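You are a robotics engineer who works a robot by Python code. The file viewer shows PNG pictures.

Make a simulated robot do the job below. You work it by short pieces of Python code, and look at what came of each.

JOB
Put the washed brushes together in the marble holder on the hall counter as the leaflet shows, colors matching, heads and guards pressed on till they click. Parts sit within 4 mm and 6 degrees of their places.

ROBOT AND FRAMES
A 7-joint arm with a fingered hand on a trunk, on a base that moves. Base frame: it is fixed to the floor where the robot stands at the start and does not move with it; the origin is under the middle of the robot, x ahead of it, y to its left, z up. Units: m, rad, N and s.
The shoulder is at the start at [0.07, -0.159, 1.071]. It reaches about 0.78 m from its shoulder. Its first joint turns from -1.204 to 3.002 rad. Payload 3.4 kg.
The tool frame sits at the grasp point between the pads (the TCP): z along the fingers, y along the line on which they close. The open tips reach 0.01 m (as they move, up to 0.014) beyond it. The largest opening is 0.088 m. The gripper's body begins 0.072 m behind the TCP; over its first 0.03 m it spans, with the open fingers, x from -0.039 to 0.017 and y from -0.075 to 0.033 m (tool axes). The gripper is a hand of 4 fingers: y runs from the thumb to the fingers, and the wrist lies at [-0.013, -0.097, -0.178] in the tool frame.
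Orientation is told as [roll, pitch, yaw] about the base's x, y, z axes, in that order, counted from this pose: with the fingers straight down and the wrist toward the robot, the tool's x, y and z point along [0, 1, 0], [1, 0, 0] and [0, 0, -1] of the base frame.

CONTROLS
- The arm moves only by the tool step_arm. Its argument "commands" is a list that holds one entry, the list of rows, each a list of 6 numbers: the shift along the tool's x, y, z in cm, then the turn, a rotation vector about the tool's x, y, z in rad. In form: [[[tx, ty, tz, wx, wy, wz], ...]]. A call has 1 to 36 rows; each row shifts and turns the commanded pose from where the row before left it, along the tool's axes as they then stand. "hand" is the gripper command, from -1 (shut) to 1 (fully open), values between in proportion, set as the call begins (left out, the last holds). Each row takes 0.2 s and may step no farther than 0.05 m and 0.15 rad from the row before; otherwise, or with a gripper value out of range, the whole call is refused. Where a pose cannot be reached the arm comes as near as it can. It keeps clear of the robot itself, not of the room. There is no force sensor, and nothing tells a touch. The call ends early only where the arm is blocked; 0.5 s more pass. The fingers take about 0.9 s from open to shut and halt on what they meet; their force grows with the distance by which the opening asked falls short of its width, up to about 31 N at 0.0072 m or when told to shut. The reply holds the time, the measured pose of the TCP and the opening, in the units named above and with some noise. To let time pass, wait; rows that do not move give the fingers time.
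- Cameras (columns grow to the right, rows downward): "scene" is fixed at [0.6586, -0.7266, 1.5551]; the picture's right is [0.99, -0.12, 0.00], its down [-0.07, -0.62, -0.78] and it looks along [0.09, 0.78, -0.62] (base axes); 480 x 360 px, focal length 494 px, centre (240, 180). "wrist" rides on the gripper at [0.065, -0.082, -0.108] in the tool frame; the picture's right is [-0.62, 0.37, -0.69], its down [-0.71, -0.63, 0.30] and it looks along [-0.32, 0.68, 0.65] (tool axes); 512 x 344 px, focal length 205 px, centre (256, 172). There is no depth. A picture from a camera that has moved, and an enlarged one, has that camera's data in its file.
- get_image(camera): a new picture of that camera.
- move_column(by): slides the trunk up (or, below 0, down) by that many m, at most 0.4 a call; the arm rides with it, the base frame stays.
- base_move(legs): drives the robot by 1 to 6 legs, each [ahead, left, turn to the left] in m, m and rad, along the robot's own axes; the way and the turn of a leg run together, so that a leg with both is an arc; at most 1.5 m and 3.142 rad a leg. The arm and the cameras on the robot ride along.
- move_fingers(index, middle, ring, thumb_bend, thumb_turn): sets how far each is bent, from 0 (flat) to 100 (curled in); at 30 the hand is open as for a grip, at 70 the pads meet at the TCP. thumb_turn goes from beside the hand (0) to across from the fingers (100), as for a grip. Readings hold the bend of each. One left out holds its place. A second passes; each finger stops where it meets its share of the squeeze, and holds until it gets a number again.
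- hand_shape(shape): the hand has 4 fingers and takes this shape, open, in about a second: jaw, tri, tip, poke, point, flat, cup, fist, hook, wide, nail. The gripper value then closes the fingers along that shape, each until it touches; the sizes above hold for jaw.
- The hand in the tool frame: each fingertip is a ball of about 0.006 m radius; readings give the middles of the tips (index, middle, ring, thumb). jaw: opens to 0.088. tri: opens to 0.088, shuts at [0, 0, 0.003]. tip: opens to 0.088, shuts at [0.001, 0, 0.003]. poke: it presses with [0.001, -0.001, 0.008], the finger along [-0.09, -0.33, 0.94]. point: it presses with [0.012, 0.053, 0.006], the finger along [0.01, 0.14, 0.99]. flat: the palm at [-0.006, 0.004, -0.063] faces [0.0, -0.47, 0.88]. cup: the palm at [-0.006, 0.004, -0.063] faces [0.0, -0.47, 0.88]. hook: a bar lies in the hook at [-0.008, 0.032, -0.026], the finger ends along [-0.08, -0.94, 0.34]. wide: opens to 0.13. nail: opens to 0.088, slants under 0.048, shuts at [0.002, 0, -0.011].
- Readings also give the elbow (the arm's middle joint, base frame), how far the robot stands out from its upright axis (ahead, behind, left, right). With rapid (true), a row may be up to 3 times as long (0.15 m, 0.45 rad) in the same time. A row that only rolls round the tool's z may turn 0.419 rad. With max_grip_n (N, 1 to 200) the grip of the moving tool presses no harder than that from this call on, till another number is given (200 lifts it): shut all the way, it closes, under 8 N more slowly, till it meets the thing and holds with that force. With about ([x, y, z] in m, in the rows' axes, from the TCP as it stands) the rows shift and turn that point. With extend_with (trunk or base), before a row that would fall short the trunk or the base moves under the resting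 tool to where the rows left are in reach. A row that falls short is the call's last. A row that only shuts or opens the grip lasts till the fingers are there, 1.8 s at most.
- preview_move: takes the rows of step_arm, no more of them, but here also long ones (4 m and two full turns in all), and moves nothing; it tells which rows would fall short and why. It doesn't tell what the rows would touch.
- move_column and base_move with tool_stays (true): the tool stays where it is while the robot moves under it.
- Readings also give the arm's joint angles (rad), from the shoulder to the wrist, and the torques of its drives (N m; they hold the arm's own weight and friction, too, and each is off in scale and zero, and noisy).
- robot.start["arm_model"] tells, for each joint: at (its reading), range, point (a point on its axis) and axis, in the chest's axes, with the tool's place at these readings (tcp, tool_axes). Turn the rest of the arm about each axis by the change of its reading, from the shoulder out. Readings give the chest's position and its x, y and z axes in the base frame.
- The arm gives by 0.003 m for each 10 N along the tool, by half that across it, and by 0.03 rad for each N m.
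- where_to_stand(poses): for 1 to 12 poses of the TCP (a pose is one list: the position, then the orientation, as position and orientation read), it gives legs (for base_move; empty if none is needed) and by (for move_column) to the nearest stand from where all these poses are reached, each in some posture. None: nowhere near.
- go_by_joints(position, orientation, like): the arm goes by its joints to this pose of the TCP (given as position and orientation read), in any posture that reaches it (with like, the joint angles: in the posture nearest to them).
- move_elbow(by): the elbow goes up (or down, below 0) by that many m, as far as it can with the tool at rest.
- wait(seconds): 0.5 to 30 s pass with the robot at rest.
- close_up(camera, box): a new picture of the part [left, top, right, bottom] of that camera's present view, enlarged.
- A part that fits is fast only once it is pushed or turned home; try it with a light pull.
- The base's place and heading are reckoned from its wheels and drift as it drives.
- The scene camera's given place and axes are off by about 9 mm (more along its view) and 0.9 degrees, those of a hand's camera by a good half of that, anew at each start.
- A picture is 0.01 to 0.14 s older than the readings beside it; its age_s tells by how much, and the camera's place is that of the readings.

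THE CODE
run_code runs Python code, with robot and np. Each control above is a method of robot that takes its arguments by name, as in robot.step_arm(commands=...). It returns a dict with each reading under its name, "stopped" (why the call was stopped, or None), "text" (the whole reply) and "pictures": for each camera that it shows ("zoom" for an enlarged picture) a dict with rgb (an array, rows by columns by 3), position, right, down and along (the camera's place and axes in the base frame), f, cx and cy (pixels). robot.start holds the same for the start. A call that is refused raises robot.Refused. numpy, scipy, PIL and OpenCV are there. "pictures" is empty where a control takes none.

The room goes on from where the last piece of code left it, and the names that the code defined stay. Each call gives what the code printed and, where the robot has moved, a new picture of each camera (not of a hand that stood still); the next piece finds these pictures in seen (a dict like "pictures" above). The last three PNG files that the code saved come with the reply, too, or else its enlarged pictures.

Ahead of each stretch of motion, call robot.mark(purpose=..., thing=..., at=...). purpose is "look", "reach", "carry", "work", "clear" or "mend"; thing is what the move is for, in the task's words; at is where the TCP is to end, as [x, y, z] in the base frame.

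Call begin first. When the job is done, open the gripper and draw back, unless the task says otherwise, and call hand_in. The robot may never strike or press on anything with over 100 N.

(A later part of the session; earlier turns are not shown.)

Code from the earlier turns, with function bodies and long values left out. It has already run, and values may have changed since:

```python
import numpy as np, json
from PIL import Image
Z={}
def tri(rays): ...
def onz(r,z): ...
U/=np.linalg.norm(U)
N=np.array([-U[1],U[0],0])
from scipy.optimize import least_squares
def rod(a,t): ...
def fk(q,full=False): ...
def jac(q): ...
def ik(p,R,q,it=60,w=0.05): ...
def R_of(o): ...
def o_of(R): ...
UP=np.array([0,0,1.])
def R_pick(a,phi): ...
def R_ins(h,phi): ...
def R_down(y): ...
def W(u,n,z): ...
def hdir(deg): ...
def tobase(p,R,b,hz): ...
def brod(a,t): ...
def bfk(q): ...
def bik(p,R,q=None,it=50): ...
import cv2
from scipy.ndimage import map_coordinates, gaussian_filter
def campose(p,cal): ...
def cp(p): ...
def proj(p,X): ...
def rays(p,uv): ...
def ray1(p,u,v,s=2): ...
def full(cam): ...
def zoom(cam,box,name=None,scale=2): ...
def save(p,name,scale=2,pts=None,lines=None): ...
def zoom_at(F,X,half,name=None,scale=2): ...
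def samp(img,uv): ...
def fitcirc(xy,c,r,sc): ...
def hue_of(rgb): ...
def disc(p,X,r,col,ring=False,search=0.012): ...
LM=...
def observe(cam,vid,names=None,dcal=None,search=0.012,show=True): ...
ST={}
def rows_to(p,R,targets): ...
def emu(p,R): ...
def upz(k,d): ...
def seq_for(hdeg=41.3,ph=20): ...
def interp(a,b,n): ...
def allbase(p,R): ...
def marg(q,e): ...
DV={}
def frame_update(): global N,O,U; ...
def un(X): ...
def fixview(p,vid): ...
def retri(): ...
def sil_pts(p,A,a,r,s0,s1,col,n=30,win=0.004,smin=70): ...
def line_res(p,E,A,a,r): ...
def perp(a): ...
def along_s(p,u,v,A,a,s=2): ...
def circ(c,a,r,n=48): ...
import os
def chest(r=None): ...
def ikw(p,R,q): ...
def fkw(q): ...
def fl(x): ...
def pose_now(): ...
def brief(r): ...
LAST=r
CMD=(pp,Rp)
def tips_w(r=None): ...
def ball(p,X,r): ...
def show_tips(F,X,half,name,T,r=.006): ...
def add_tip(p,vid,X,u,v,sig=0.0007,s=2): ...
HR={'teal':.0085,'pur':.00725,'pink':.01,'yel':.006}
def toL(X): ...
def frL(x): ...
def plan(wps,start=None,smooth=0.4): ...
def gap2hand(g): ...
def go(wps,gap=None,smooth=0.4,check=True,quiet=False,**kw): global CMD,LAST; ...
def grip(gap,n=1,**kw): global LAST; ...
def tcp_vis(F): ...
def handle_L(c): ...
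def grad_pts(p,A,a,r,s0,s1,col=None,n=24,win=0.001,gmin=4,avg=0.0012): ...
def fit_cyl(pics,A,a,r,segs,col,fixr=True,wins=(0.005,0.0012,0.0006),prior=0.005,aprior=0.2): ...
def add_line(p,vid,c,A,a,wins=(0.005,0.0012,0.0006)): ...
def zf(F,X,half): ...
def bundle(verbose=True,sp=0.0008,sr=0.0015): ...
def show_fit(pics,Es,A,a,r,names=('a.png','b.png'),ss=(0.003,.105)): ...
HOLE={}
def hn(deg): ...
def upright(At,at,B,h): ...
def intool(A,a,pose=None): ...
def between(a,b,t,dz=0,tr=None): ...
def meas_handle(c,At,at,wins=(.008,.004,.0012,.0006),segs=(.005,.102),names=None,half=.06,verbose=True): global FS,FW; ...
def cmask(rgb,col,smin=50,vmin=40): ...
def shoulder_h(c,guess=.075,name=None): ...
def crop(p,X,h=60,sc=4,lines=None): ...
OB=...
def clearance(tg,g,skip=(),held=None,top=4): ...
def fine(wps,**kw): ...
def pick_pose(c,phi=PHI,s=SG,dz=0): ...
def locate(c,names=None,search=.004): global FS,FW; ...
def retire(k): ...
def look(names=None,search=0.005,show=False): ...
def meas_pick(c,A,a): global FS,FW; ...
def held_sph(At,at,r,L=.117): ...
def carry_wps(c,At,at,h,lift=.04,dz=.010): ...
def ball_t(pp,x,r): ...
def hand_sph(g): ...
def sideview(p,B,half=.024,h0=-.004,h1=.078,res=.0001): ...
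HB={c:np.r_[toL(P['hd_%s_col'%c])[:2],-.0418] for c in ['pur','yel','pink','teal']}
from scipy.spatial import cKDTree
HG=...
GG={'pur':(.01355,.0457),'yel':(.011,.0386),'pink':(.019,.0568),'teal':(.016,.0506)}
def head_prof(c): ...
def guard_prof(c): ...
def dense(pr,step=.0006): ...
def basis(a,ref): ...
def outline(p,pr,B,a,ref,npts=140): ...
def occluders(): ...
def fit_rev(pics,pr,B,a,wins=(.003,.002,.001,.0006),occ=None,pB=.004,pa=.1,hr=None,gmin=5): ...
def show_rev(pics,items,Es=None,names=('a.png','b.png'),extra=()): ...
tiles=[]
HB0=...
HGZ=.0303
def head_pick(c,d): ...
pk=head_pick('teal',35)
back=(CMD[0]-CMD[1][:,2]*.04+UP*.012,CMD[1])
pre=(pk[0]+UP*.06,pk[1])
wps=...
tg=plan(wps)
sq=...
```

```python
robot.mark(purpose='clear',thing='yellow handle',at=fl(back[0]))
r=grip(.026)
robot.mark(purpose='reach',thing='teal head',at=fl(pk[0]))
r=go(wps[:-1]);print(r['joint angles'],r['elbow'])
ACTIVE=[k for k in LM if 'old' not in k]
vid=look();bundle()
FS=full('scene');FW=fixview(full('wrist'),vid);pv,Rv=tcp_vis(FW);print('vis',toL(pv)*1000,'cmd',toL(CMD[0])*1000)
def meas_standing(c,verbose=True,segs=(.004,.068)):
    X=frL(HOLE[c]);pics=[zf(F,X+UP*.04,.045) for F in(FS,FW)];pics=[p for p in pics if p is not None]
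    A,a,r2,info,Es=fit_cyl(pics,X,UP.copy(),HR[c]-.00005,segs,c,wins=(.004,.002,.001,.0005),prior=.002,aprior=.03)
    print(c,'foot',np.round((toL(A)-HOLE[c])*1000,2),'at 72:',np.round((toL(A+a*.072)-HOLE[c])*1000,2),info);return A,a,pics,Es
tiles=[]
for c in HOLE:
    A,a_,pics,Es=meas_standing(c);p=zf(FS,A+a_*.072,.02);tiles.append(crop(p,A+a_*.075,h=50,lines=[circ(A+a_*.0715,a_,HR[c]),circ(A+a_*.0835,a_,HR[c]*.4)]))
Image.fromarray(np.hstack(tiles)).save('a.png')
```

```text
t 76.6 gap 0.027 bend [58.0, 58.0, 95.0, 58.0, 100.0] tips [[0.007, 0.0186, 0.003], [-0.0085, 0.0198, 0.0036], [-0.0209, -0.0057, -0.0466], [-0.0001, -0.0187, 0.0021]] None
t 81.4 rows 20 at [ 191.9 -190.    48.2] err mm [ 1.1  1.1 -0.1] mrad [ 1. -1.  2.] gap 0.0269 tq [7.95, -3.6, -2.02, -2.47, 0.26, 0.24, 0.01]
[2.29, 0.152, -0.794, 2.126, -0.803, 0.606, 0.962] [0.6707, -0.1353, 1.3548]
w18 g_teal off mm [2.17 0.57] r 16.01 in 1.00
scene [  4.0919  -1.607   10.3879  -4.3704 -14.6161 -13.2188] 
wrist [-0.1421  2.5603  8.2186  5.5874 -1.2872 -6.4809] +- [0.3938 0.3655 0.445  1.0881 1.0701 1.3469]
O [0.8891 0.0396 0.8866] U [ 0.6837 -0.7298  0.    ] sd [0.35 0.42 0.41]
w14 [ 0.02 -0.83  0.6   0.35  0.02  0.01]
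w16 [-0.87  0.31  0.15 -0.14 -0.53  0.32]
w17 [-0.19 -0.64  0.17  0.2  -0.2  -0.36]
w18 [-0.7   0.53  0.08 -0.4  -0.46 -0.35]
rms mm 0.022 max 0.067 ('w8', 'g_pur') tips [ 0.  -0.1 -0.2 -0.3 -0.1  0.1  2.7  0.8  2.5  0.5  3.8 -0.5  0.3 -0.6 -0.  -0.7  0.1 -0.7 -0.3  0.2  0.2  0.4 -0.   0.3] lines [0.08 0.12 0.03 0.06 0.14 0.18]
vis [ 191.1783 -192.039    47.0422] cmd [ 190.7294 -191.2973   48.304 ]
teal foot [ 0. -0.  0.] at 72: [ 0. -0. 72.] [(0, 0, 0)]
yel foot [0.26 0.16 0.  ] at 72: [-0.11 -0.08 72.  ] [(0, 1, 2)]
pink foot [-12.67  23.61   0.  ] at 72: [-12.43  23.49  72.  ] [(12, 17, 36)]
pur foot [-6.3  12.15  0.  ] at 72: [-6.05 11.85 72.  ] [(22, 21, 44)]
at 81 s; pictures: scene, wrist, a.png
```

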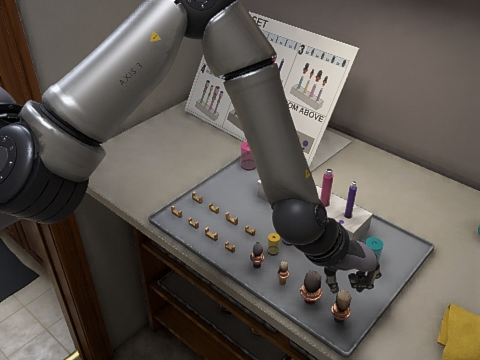

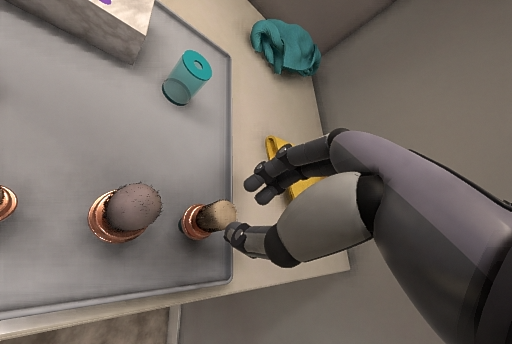

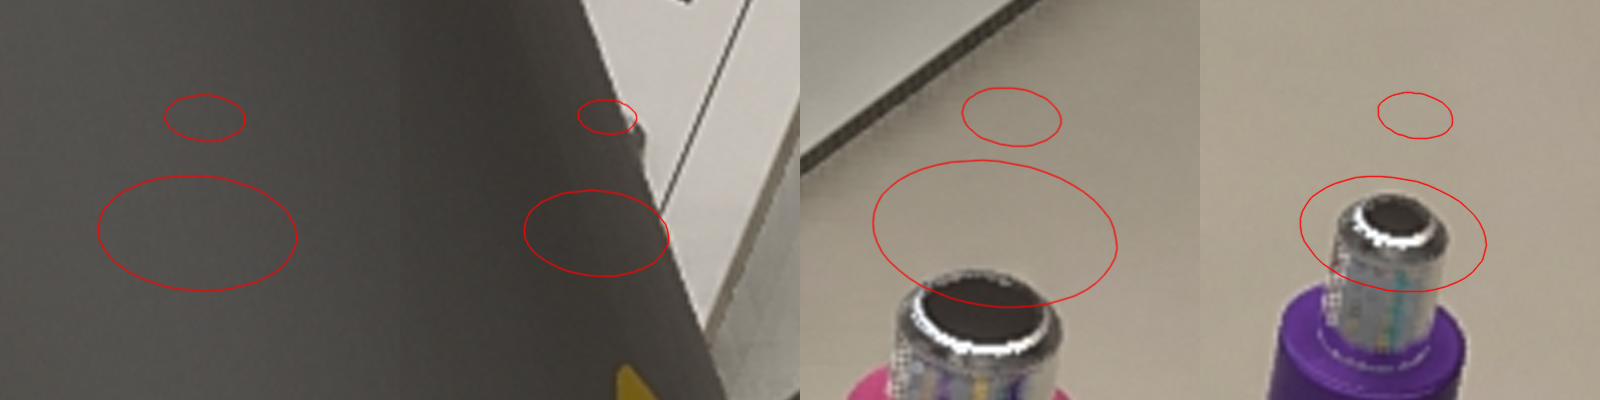

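```python
def head_vs_tool(c,use_scene=True):
    B=frL(HB0[c]);pics=[zf(FW,B+UP*.03,.04)]+([ST['hd_'+c]] if use_scene else [])
    B,a,info,Es=fit_rev(pics,head_prof(c),B,UP.copy(),wins=(.003,.002,.001,.0006),pa=.004,occ=None)
    pv,Rv=tcp_vis(FW);print('head',toL(B)*1000,a,info,'tool',toL(pv)*1000,'rel',np.round((toL(B)-toL(pv))*1000,1))
    pn=zf(FS,B+UP*.03,.04);show_rev([pics[0],pn],[(head_prof(c),frL(HB0[c]),UP)],[Es[0],[]]);return B-pv
rel=head_vs_tool('teal')
```

```text
head [ 190.5189 -190.3369  -41.7005] [ 0.0014 -0.0071  1.    ] [(61, 111), (93, 121)] tool [ 191.1783 -192.039    47.0422] rel [ -0.7   1.7 -88.7]
at 81 s; pictures: a.png, b.png
```

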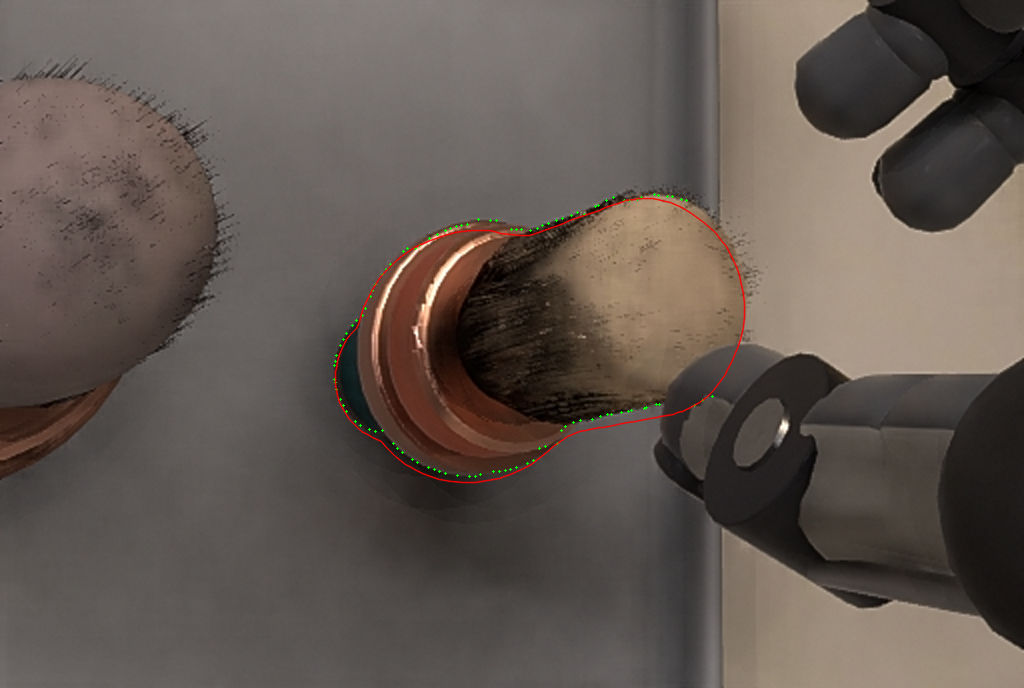

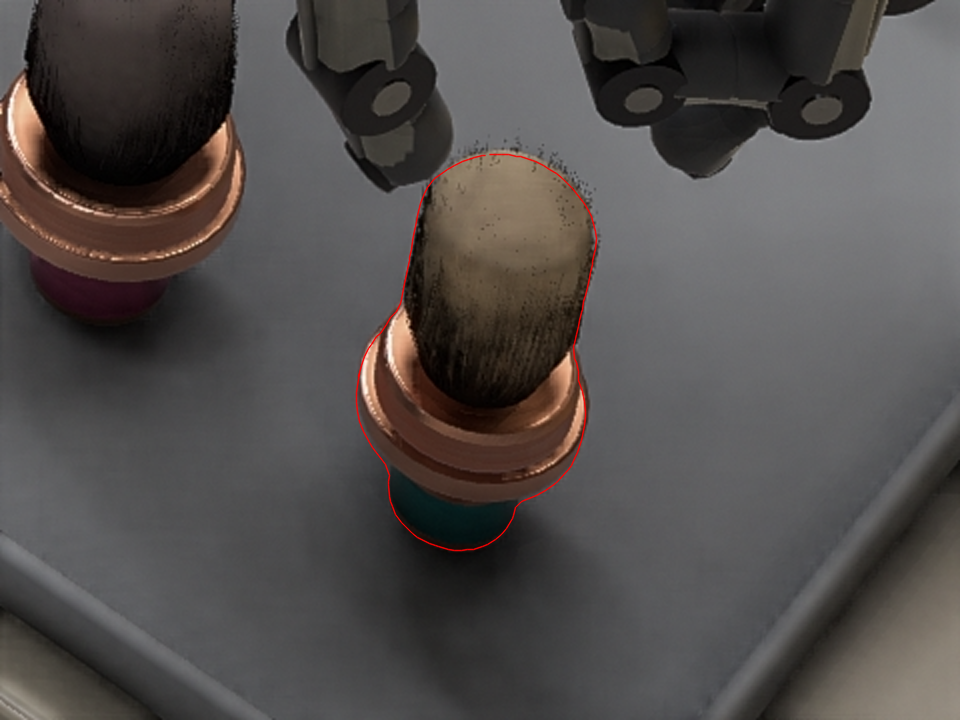

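```python
p1=CMD[0]-U*.0008+N*.0008
r=go([(p1-UP*.008,CMD[1],.03),(p1-UP*.0589,CMD[1],.07)],gap=.043);print(r['fingertips'])
vid=look(names=['g_teal']);bundle(False);FS=full('scene');FW=fixview(full('wrist'),vid)
rel=head_vs_tool('teal');print('in tool',CMD[1].T@rel*1000)
T=tips_w();a=show_tips(FS,CMD[0],.04,'b.png',T)
```

```text
t 83.8 rows 7 at [ 190.1 -191.3  -11.2] err mm [ 0.2 -0.8 -0.6] mrad [ 1. -1.  2.] gap 0.0424 tq [9.24, -2.76, -2.51, -1.6, 0.23, 0.3, -0.02]
[[0.0068, 0.0272, 0.0023], [-0.0076, 0.026, 0.0031], [-0.0209, -0.0057, -0.0466], [0.0004, -0.028, 0.0018]]
w19 g_teal off mm [-1.44  0.86] r 15.78 in 0.71
head [ 190.3179 -190.1188  -42.0156] [ 0.0038 -0.0018  1.    ] [(63, 103), (90, 121)] tool [ 190.4235 -190.9551  -12.6619] rel [ -0.1   0.8 -29.4]
in tool [ 0.5664  0.6243 29.3538]
at 84 s; pictures: scene, wrist, a.png, b.png
```

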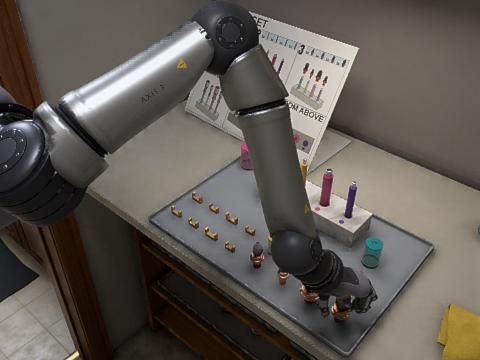

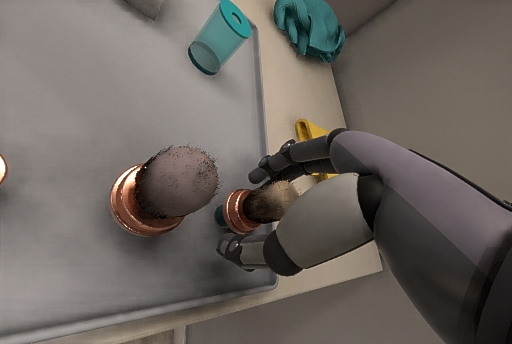

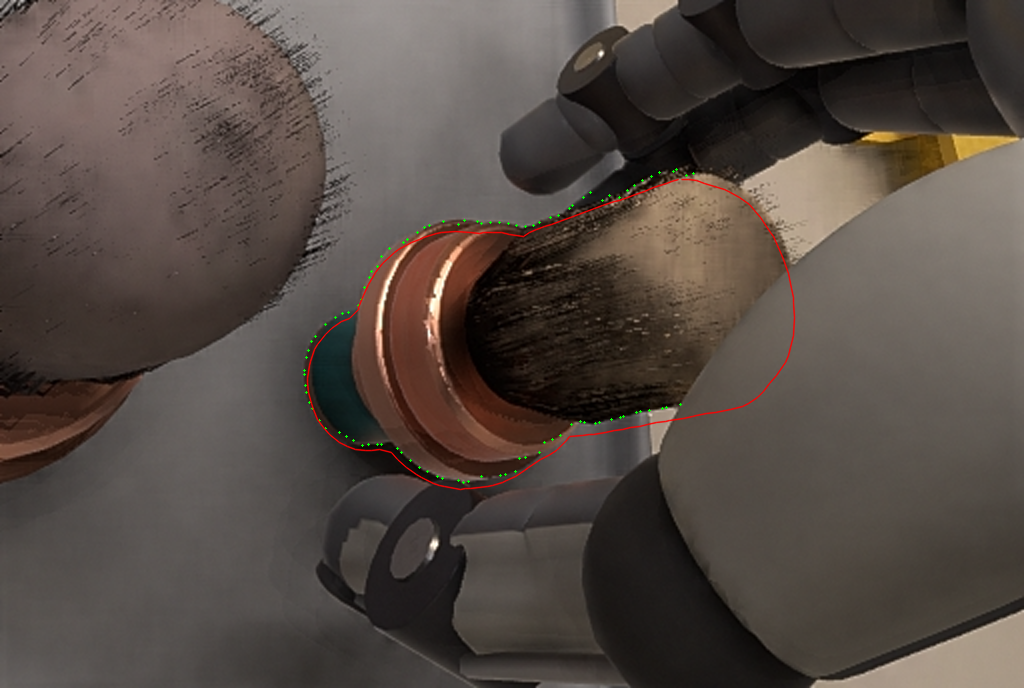

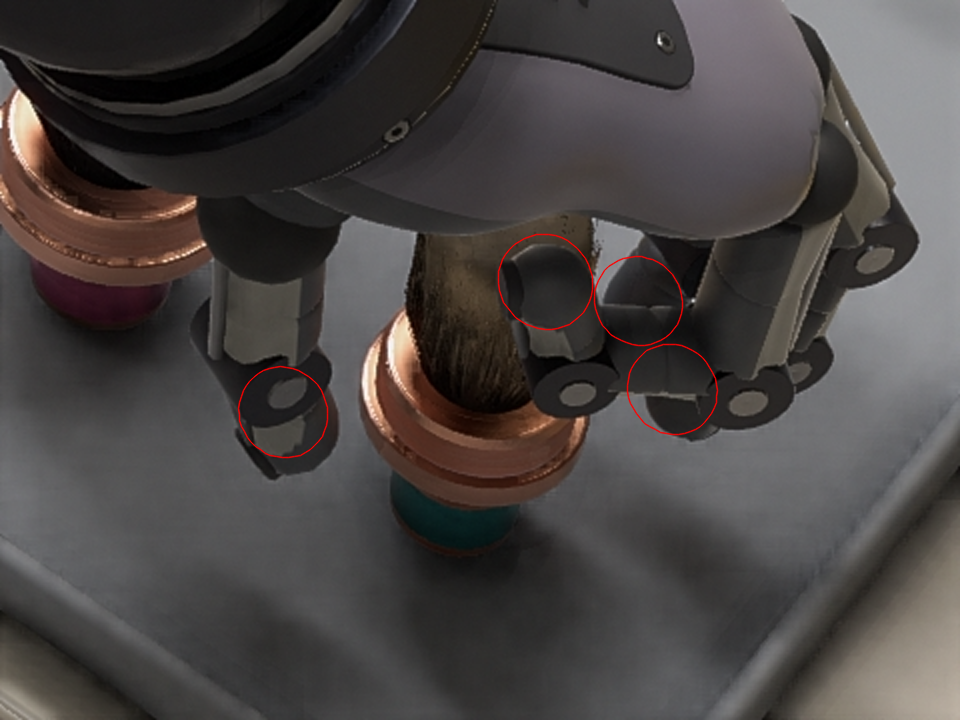

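```python
r=grip(0,max_grip_n=9)
def meas_rev(pr,B,a,names=None,wins=(.004,.003,.002,.001,.0006),hr=None,half=.045,mid=.025,extra=(),lm=True,pa=.1):
    global FS,FW
    vid=None
    if lm:vid=look(names=names);bundle(False)
    FS=full('scene');FW=full('wrist')
    if vid in DV:FW=fixview(FW,vid)
    pics=[zf(FS,B+a*mid,half),zf(FW,B+a*mid,half)]
    B,a,info,Es=fit_rev(pics,pr,B,a,wins=wins,occ=occluders(),hr=hr,pa=pa)
    Bt,at=intool(B,a);print('base',np.round(toL(B)*1000,2),'lean',np.round(np.degrees([a@U,a@N]),2),info,'in tool',np.round(Bt*1000,2),np.round(at,3))
    show_rev(pics,[(pr,B,a)],Es,extra=extra);return B,a,Bt,at,pics
B,a_,Bt,at,pics=meas_rev(head_prof('teal'),frL(HB0['teal']),UP.copy(),names=['g_teal'])
```

```text
t 85.3 gap 0.0267 bend [60.0, 59.0, 96.0, 57.0, 100.0] tips [[0.008, 0.0181, 0.002], [-0.0081, 0.0172, 0.0026], [-0.0209, -0.0064, -0.0479], [0.0009, -0.0188, 0.0021]] None
w20 g_teal off mm [2.79 2.29] r 16.18 in 0.74
base [ 190.68 -190.9   -40.56] lean [ 0.99 -0.03] [(52, 66), (40, 64)] in tool [-0.65 -0.08 29.81] [-0.015  0.009 -1.   ]
at 85 s; pictures: scene, wrist, a.png, b.png
```

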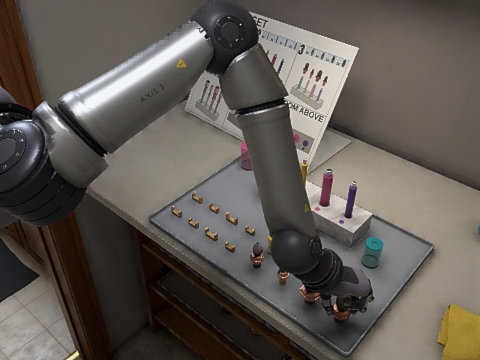

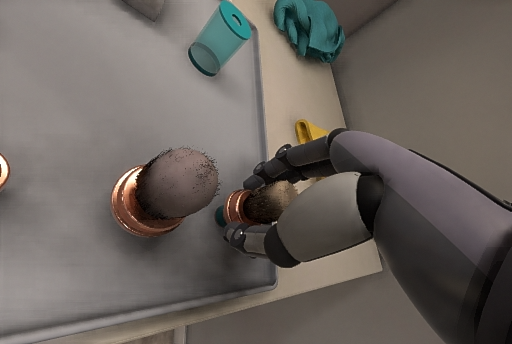

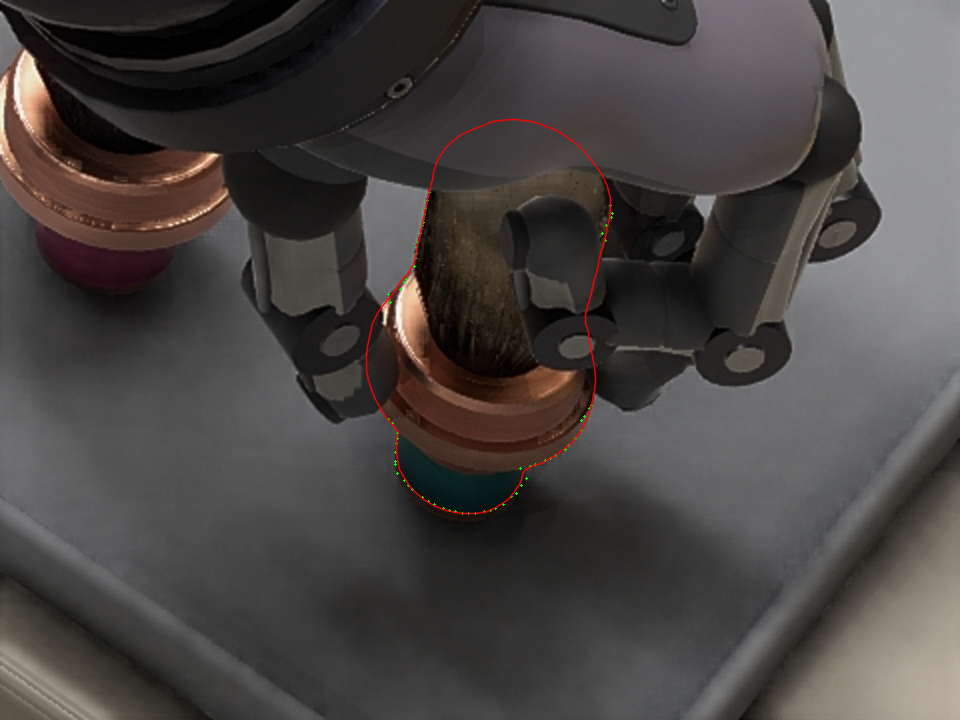

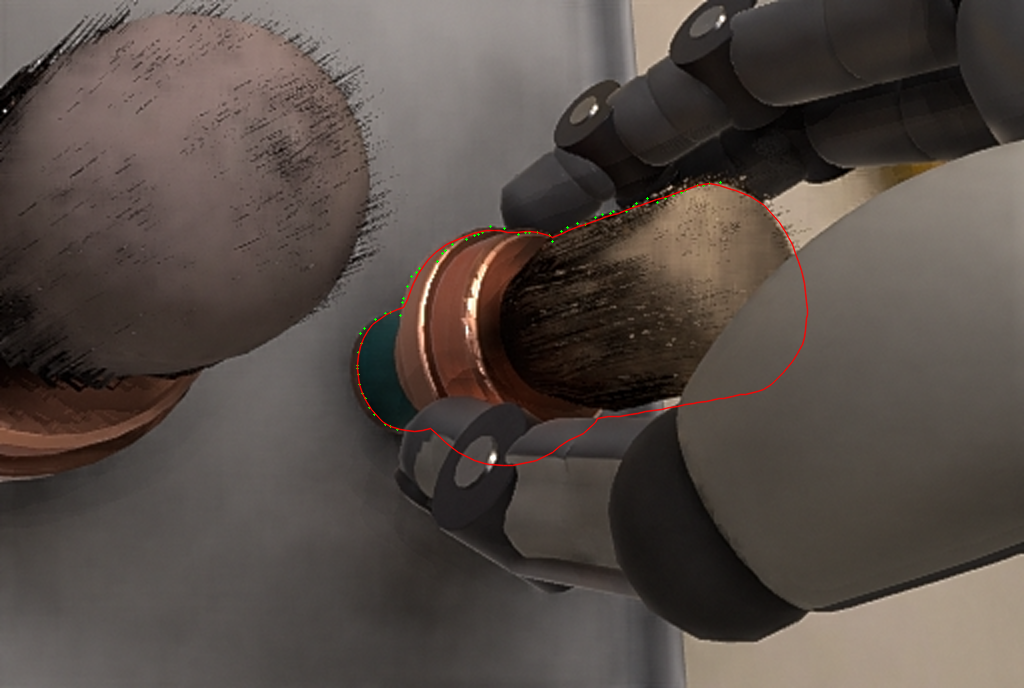

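```python
def upright_d(Bt,at,B,d,axis=UP):
    "as upright, for a part held from above; the closing line heads d degrees right of inward"
    yt=np.array([0,1.,0]);ht=yt-at*(yt@at);ht/=np.linalg.norm(ht);h=hn(d);h=h-axis*(h@axis);h/=np.linalg.norm(h)
    R=np.c_[axis,h,np.cross(axis,h)]@np.c_[at,ht,np.cross(at,ht)].T
    return B-R@Bt,R
def held_rev(Bt,at,pr): return np.array([np.r_[Bt+at*s,r_] for s,r_ in[(.005,pr[1,1]),(.022,pr[:,1].max()),(.045,pr[:,1].max()*.8)]])
Bt=Bt-at*.001;OB.pop('hd_teal')
SH=.0715;PIN=.012
def carry_d(tg,lift=.06):
    up=(CMD[0]+UP*lift,CMD[1]);m=between(up,tg,.8);m=(m[0]*[1,1,0]+UP*(tg[0][2]+.018)-N*.01,m[1]);m0=between(up,tg,.25,.02)
    return [(*up,.11),(*m0,.18),(*m,.18),(*tg,.08)]
tg=upright_d(Bt,at,frL(HOLE['teal'])+UP*(SH+PIN+.008),28);wps=carry_d(tg)
m=clearance(fine(wps)[6:],.027,held=held_rev(Bt,at,head_prof('teal')),top=5)
if m>.003:
    robot.mark(purpose='carry',thing='teal head',at=fl(tg[0]-UP*.02))
    r=go(wps);print(r['fingertips'],r['joint angles'])
    B,a_,Bt,at,pics=meas_rev(head_prof('teal'),tg[0]+tg[1]@Bt,UP.copy(),mid=.005,half=.05,extra=[circ(frL(HOLE['teal'])+UP*SH,UP,HR['teal'])])
    A,aa,pics2,Es=meas_standing('teal')
```

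```text
clear: st_teal 2(row 47,s21), hd_pink 11(row 8,s21), tray 24(row 0,s21), st_yel 29(row 37,s21), st_pink 52(row 24,s14) of 48
at 85 s; pictures: none, as the robot has not moved
```

```python
robot.mark(purpose='carry',thing='teal head',at=fl(tg[0]-UP*.02))
r=go(wps);print(r['fingertips'],r['joint angles'])
B,a_,Bt,at,pics=meas_rev(head_prof('teal'),tg[0]+tg[1]@Bt,UP.copy(),mid=.005,half=.05,extra=[circ(frL(HOLE['teal'])+UP*SH,UP,HR['teal'])])
A,aa,pics2,Es=meas_standing('teal')
```

```text
t 89.4 rows 18 at [-84.9  -0.7 121.8] err mm [ 0.7 -1.  -0.5] mrad [ 1. -1. -2.] gap 0.0208 tq [10.1, 1.84, -1.17, -4.02, -0.06, 0.17, -0.04]
[[0.0068, 0.015, 0.0024], [-0.0076, 0.0155, 0.0024], [-0.0217, -0.0029, -0.0545], [-0.0005, -0.0175, 0.0031]] [2.471, -0.272, -0.082, 1.766, -0.639, -0.211, 1.241]
w21 dot_teal off mm [-0.33  1.15] r 5.45 in 1.00
w21 dot_yel off mm [-0.59  1.4 ] r 5.41 in 1.00
w21 dot_pink off mm [-0.88  1.67] r 5.43 in 1.00
w21 dot_pur off mm [-1.18  1.99] r 5.42 in 1.00
w21 g_teal off mm [-1.63  2.53] r 15.82 in 1.00
w21 g_pur off mm [-0.48  1.86] r 13.41 in 0.65
w21 g_pink off mm [-0.1   0.96] r 18.91 in 0.57
base [-85.62   0.38  91.52] lean [2.57 0.03] [(63, 70), (36, 63)] in tool [ 0.59 -0.31 30.9 ] [-0.054  0.031 -0.998]
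teal foot [-11.16  16.77   0.  ] at 72: [-10.83  16.46  72.  ] [(21, 14, 48), (0, 0, 0)]
at 89 s; pictures: scene, wrist, a.png, b.png
```

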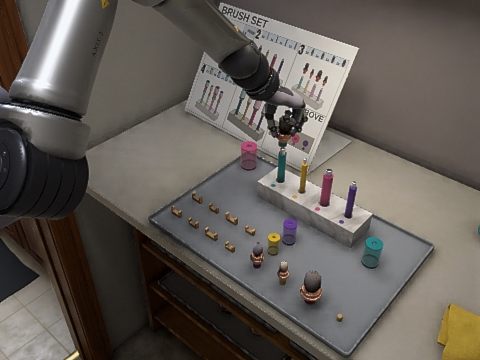

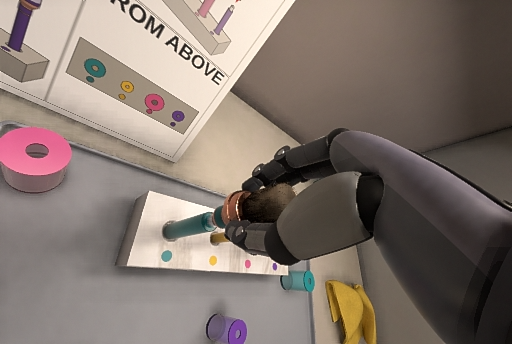

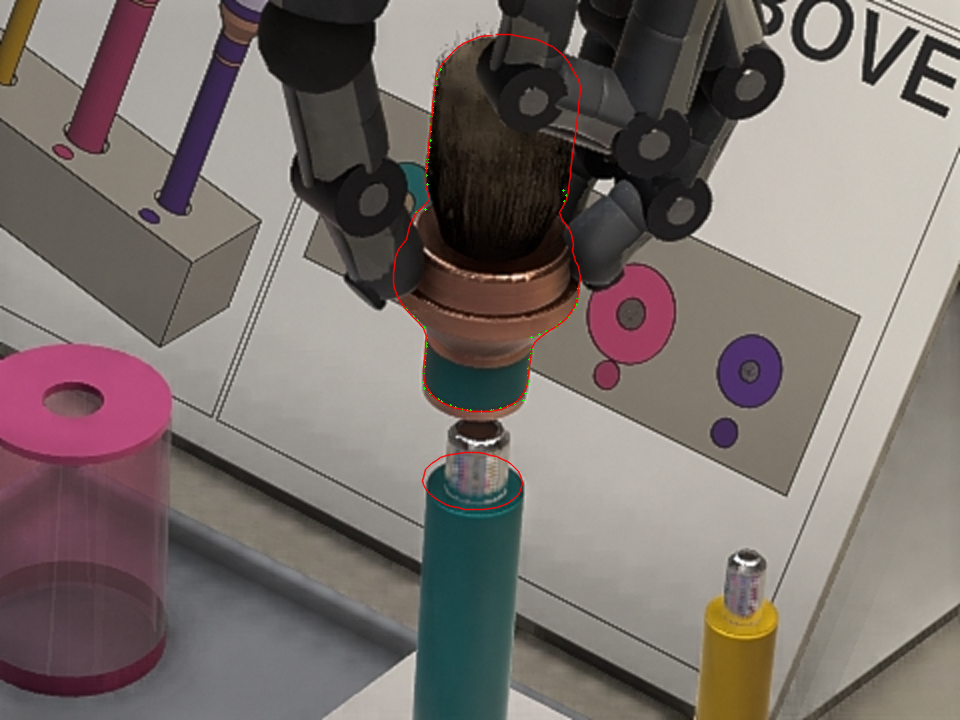

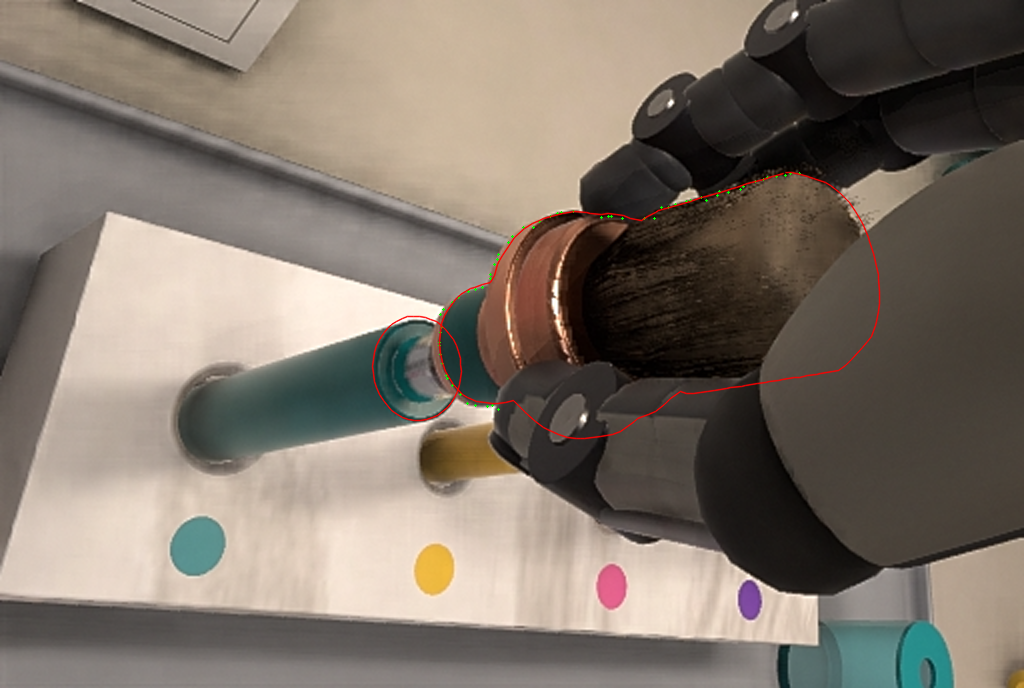

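```python
def meas_standing(c,segs=(.004,.068),top=.0715):
    X=frL(HOLE[c]);pics=[zf(F,X+UP*.045,.04) for F in(FS,FW)];pics=[p for p in pics if p is not None]
    A,a,r2,info,Es=fit_cyl(pics,X,UP.copy(),HR[c]-.00015,segs,None,wins=(.0018,.0012,.0006),prior=.0007,aprior=.02,fixr=False)
    print(c,'foot',np.round((toL(A)-HOLE[c])*1000,2),'at shoulder:',np.round((toL(A+a*top)-HOLE[c])*1000,2),'r',round(r2*1000,2),info);return A,a,pics,Es
A,aa,pics2,Es=meas_standing('teal')
def detail(X,lines,half=.016,name='a.png'):
    ims=[]
    for F in(FS,FW):
        p=zf(F,X,half);o,R=cp(p);ppm=p['f']/((X-o)@R[:,2]);h=int(half*ppm);sc=max(1,int(round(300/h)));im=crop(p,X,h=h,sc=sc,lines=lines);ims.append(cv2.resize(im,(700,700),interpolation=cv2.INTER_CUBIC))
    Image.fromarray(np.hstack(ims)).save(name)
detail(A+aa*.085,[circ(A+aa*.0705,aa,HR['teal']-.0001),circ(A+aa*.081,aa,.0053),circ(B-a_*.0013,a_,HG['teal']['s']-.0002)],half=.02)
```

```text
teal foot [ 0.85 -0.22  0.  ] at shoulder: [ 0.89 -0.13 71.5 ] r 8.3 [(21, 15, 48), (24, 21, 47)]
at 89 s; pictures: a.png
```

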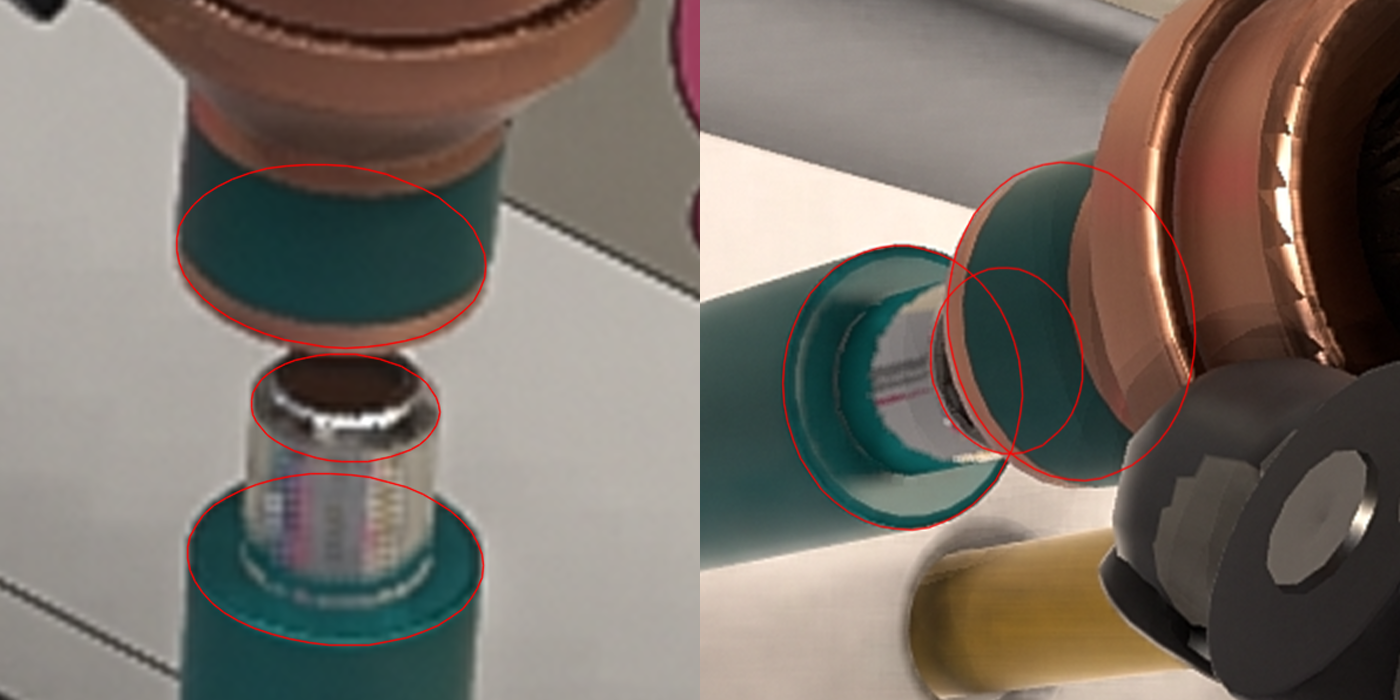

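```python
SH=.0705;RIM=.0013
tq0=np.array(LAST['joint torques']);YD=28
def head_at(z,A,aa,Bt,at,d): return upright_d(Bt,at,A+aa*(z+RIM),d,axis=UP)
t1=head_at(SH+.0145,A,aa,Bt,at,YD);t2=head_at(SH+.0005,A,aa,Bt,at,YD)
r=go([(*t1,.015,.1),(*t2,.018)],smooth=.3)
def force(tq0,r=None):
    "force on the tool (holder frame) from the change of the drives' torques"
    r=r or LAST;J,_,_=jac(np.array(r['joint angles']));_,Rc=chest();d=np.array(r['joint torques'])-tq0;w=1/np.array([.45,.45,.3,.3,.1,.08,.05])
    F=np.linalg.lstsq((J[:3].T)*w[:,None],-d*w,rcond=None)[0];return np.round((Rc@F)@np.c_[U,N,UP],1)
print(r['fingertips'],'F',force(tq0))
def seat_view(c,A,aa,name='c.png',z=None):
    global FS,FW
    FS=full('scene');FW=full('wrist');detail(A+aa*(z or .075),[circ(A+aa*SH,aa,HR[c]-.0001)],half=.02,name=name)
seat_view('teal',A,aa)
```

```text
t 92.2 rows 8 at [-85.5  -0.1 106.9] err mm [-0.6  0.1  3.7] mrad [-5.  3.  1.] gap 0.0223 tq [6.52, 1.22, 0.62, -1.85, 0.04, 0.1, 0.01]
[[0.0068, 0.015, 0.0024], [-0.0076, 0.0155, 0.0024], [-0.0217, -0.0029, -0.0545], [-0.0014, -0.0179, 0.0024]] F [0.9 2.6 4.9]
at 92 s; pictures: scene, wrist, c.png
```

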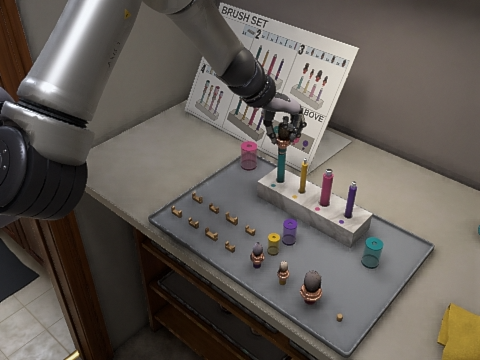

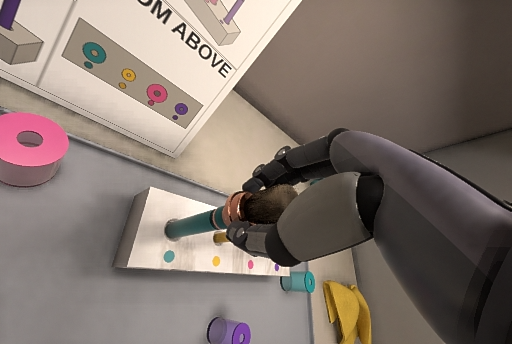

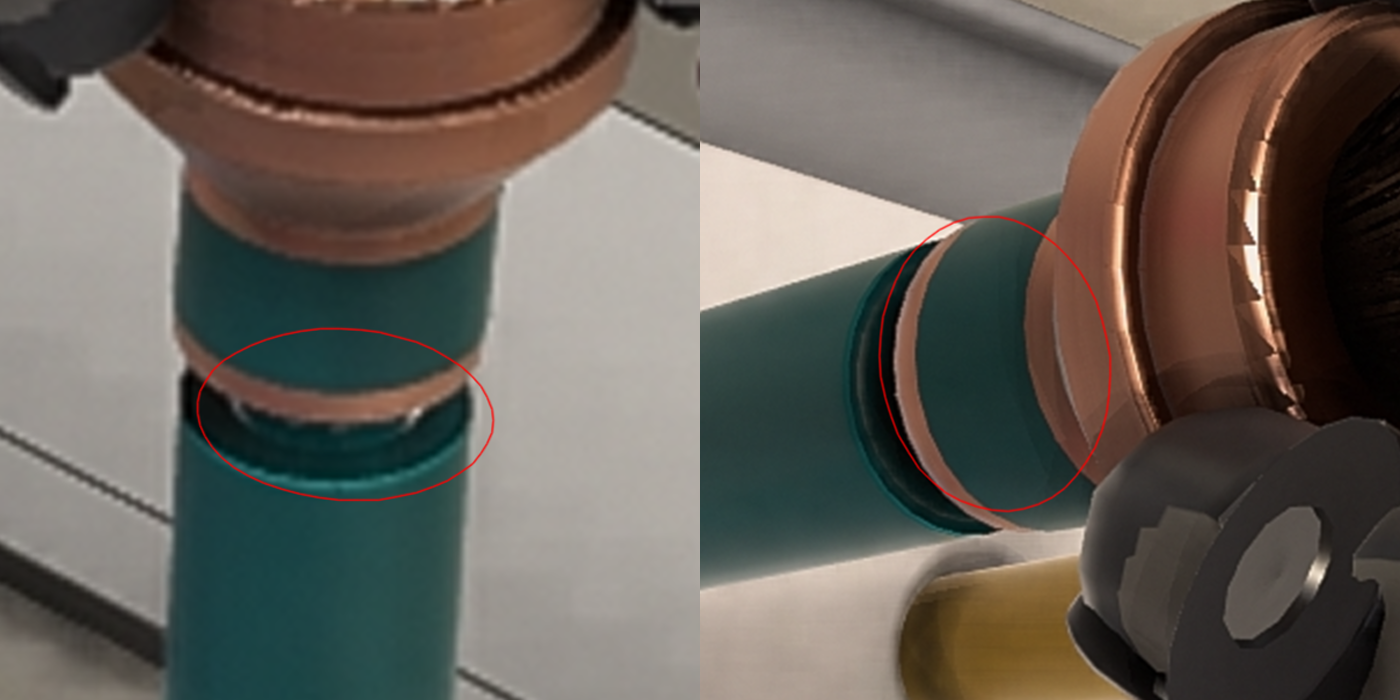

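```python
robot.mark(purpose='work',thing='teal head',at=fl(CMD[0]-UP*.001))
r=go([(CMD[0]-UP*.005+U*.0005,CMD[1],.012)],smooth=.2);print(r['fingertips'],'F',force(tq0))
seat_view('teal',A,aa)
```

```text
t 93.3 rows 3 at [-84.3  -0.4 102.5] err mm [ 0.1 -0.2  4.3] mrad [-7.  2.  2.] gap 0.0223 tq [5.84, 0.58, 0.46, -1.15, 0.16, 0.27, -0.01]
[[0.0068, 0.015, 0.0024], [-0.0076, 0.0155, 0.0024], [-0.0217, -0.0029, -0.0545], [-0.0014, -0.0179, 0.0024]] F [1.1 2.9 6.6]
at 93 s; pictures: scene, wrist, c.png
```

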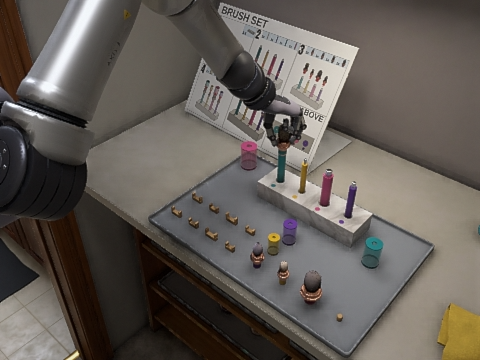

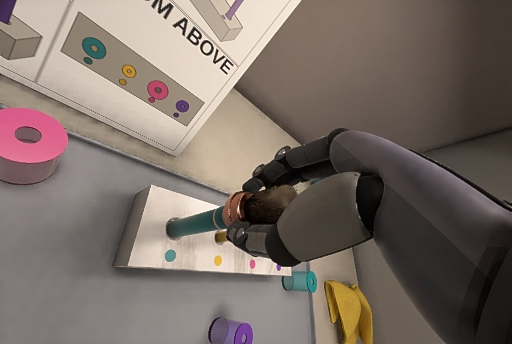

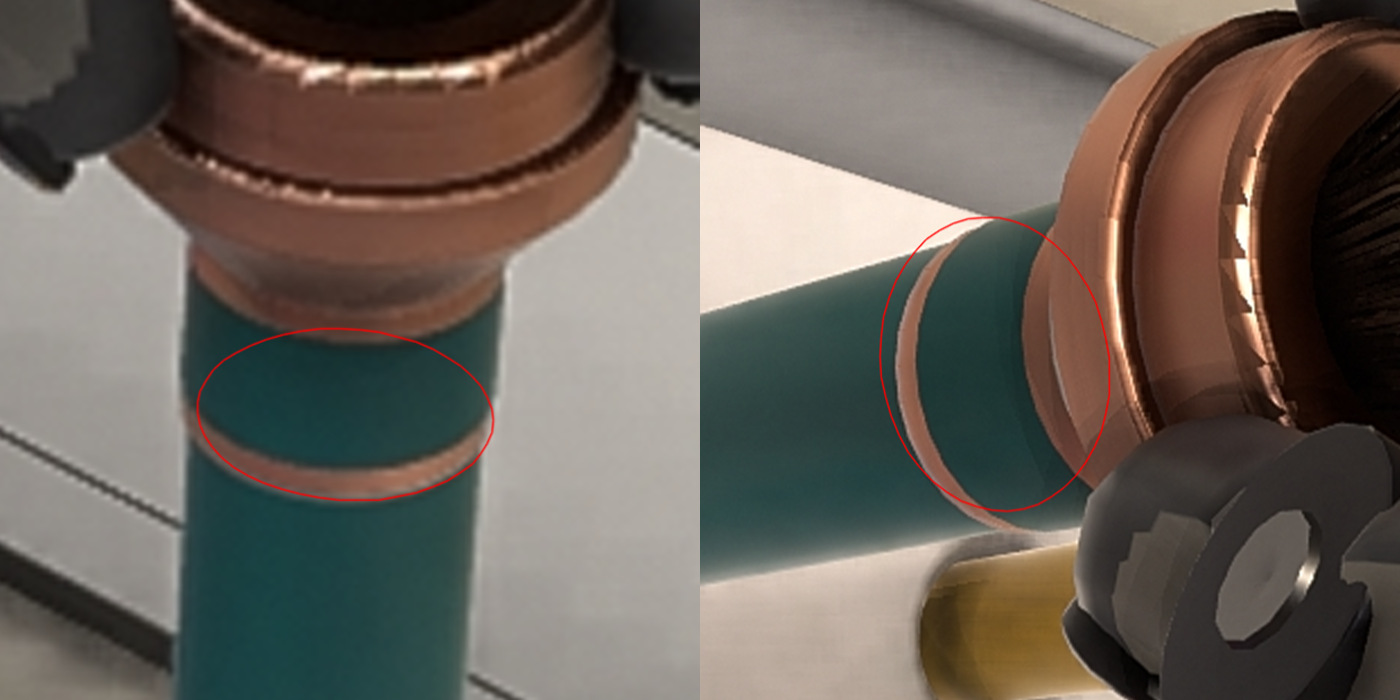

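```python
seat=CMD[0]+UP*.0043
r=go([(CMD[0]-UP*.004,CMD[1],.015)],smooth=.2);print(r['fingertips'],'F',force(tq0))
seat_view('teal',A,aa,'a.png')
r=go([(seat+UP*.003,CMD[1],.02)],smooth=.2);print(r['fingertips'],'F',force(tq0))
seat_view('teal',A,aa,'b.png')
```

```text
t 94.3 rows 3 at [-84.5  -0.4 102. ] err mm [-0.1 -0.2  7.8] mrad [-13.   1.   2.] gap 0.0223 tq [2.16, 0.48, 0.68, 0.8, 0.34, 0.57, 0.0]
[[0.0068, 0.015, 0.0024], [-0.0076, 0.0155, 0.0024], [-0.0217, -0.0029, -0.0545], [-0.0014, -0.0179, 0.0024]] F [ 0.9  1.2 15. ]
t 95.5 rows 4 at [-84.7  -0.1 105.5] err mm [-0.3  0.1 -0. ] mrad [ 0. -1.  0.] gap 0.0212 tq [11.62, 1.45, -0.23, -4.01, -0.11, -0.1, -0.03]
[[0.0068, 0.015, 0.0024], [-0.0076, 0.0155, 0.0024], [-0.0217, -0.0029, -0.0545], [0.0011, -0.0183, 0.0018]] F [ 1.2  4.8 -5.7]
at 96 s; pictures: scene, wrist, a.png, b.png
```

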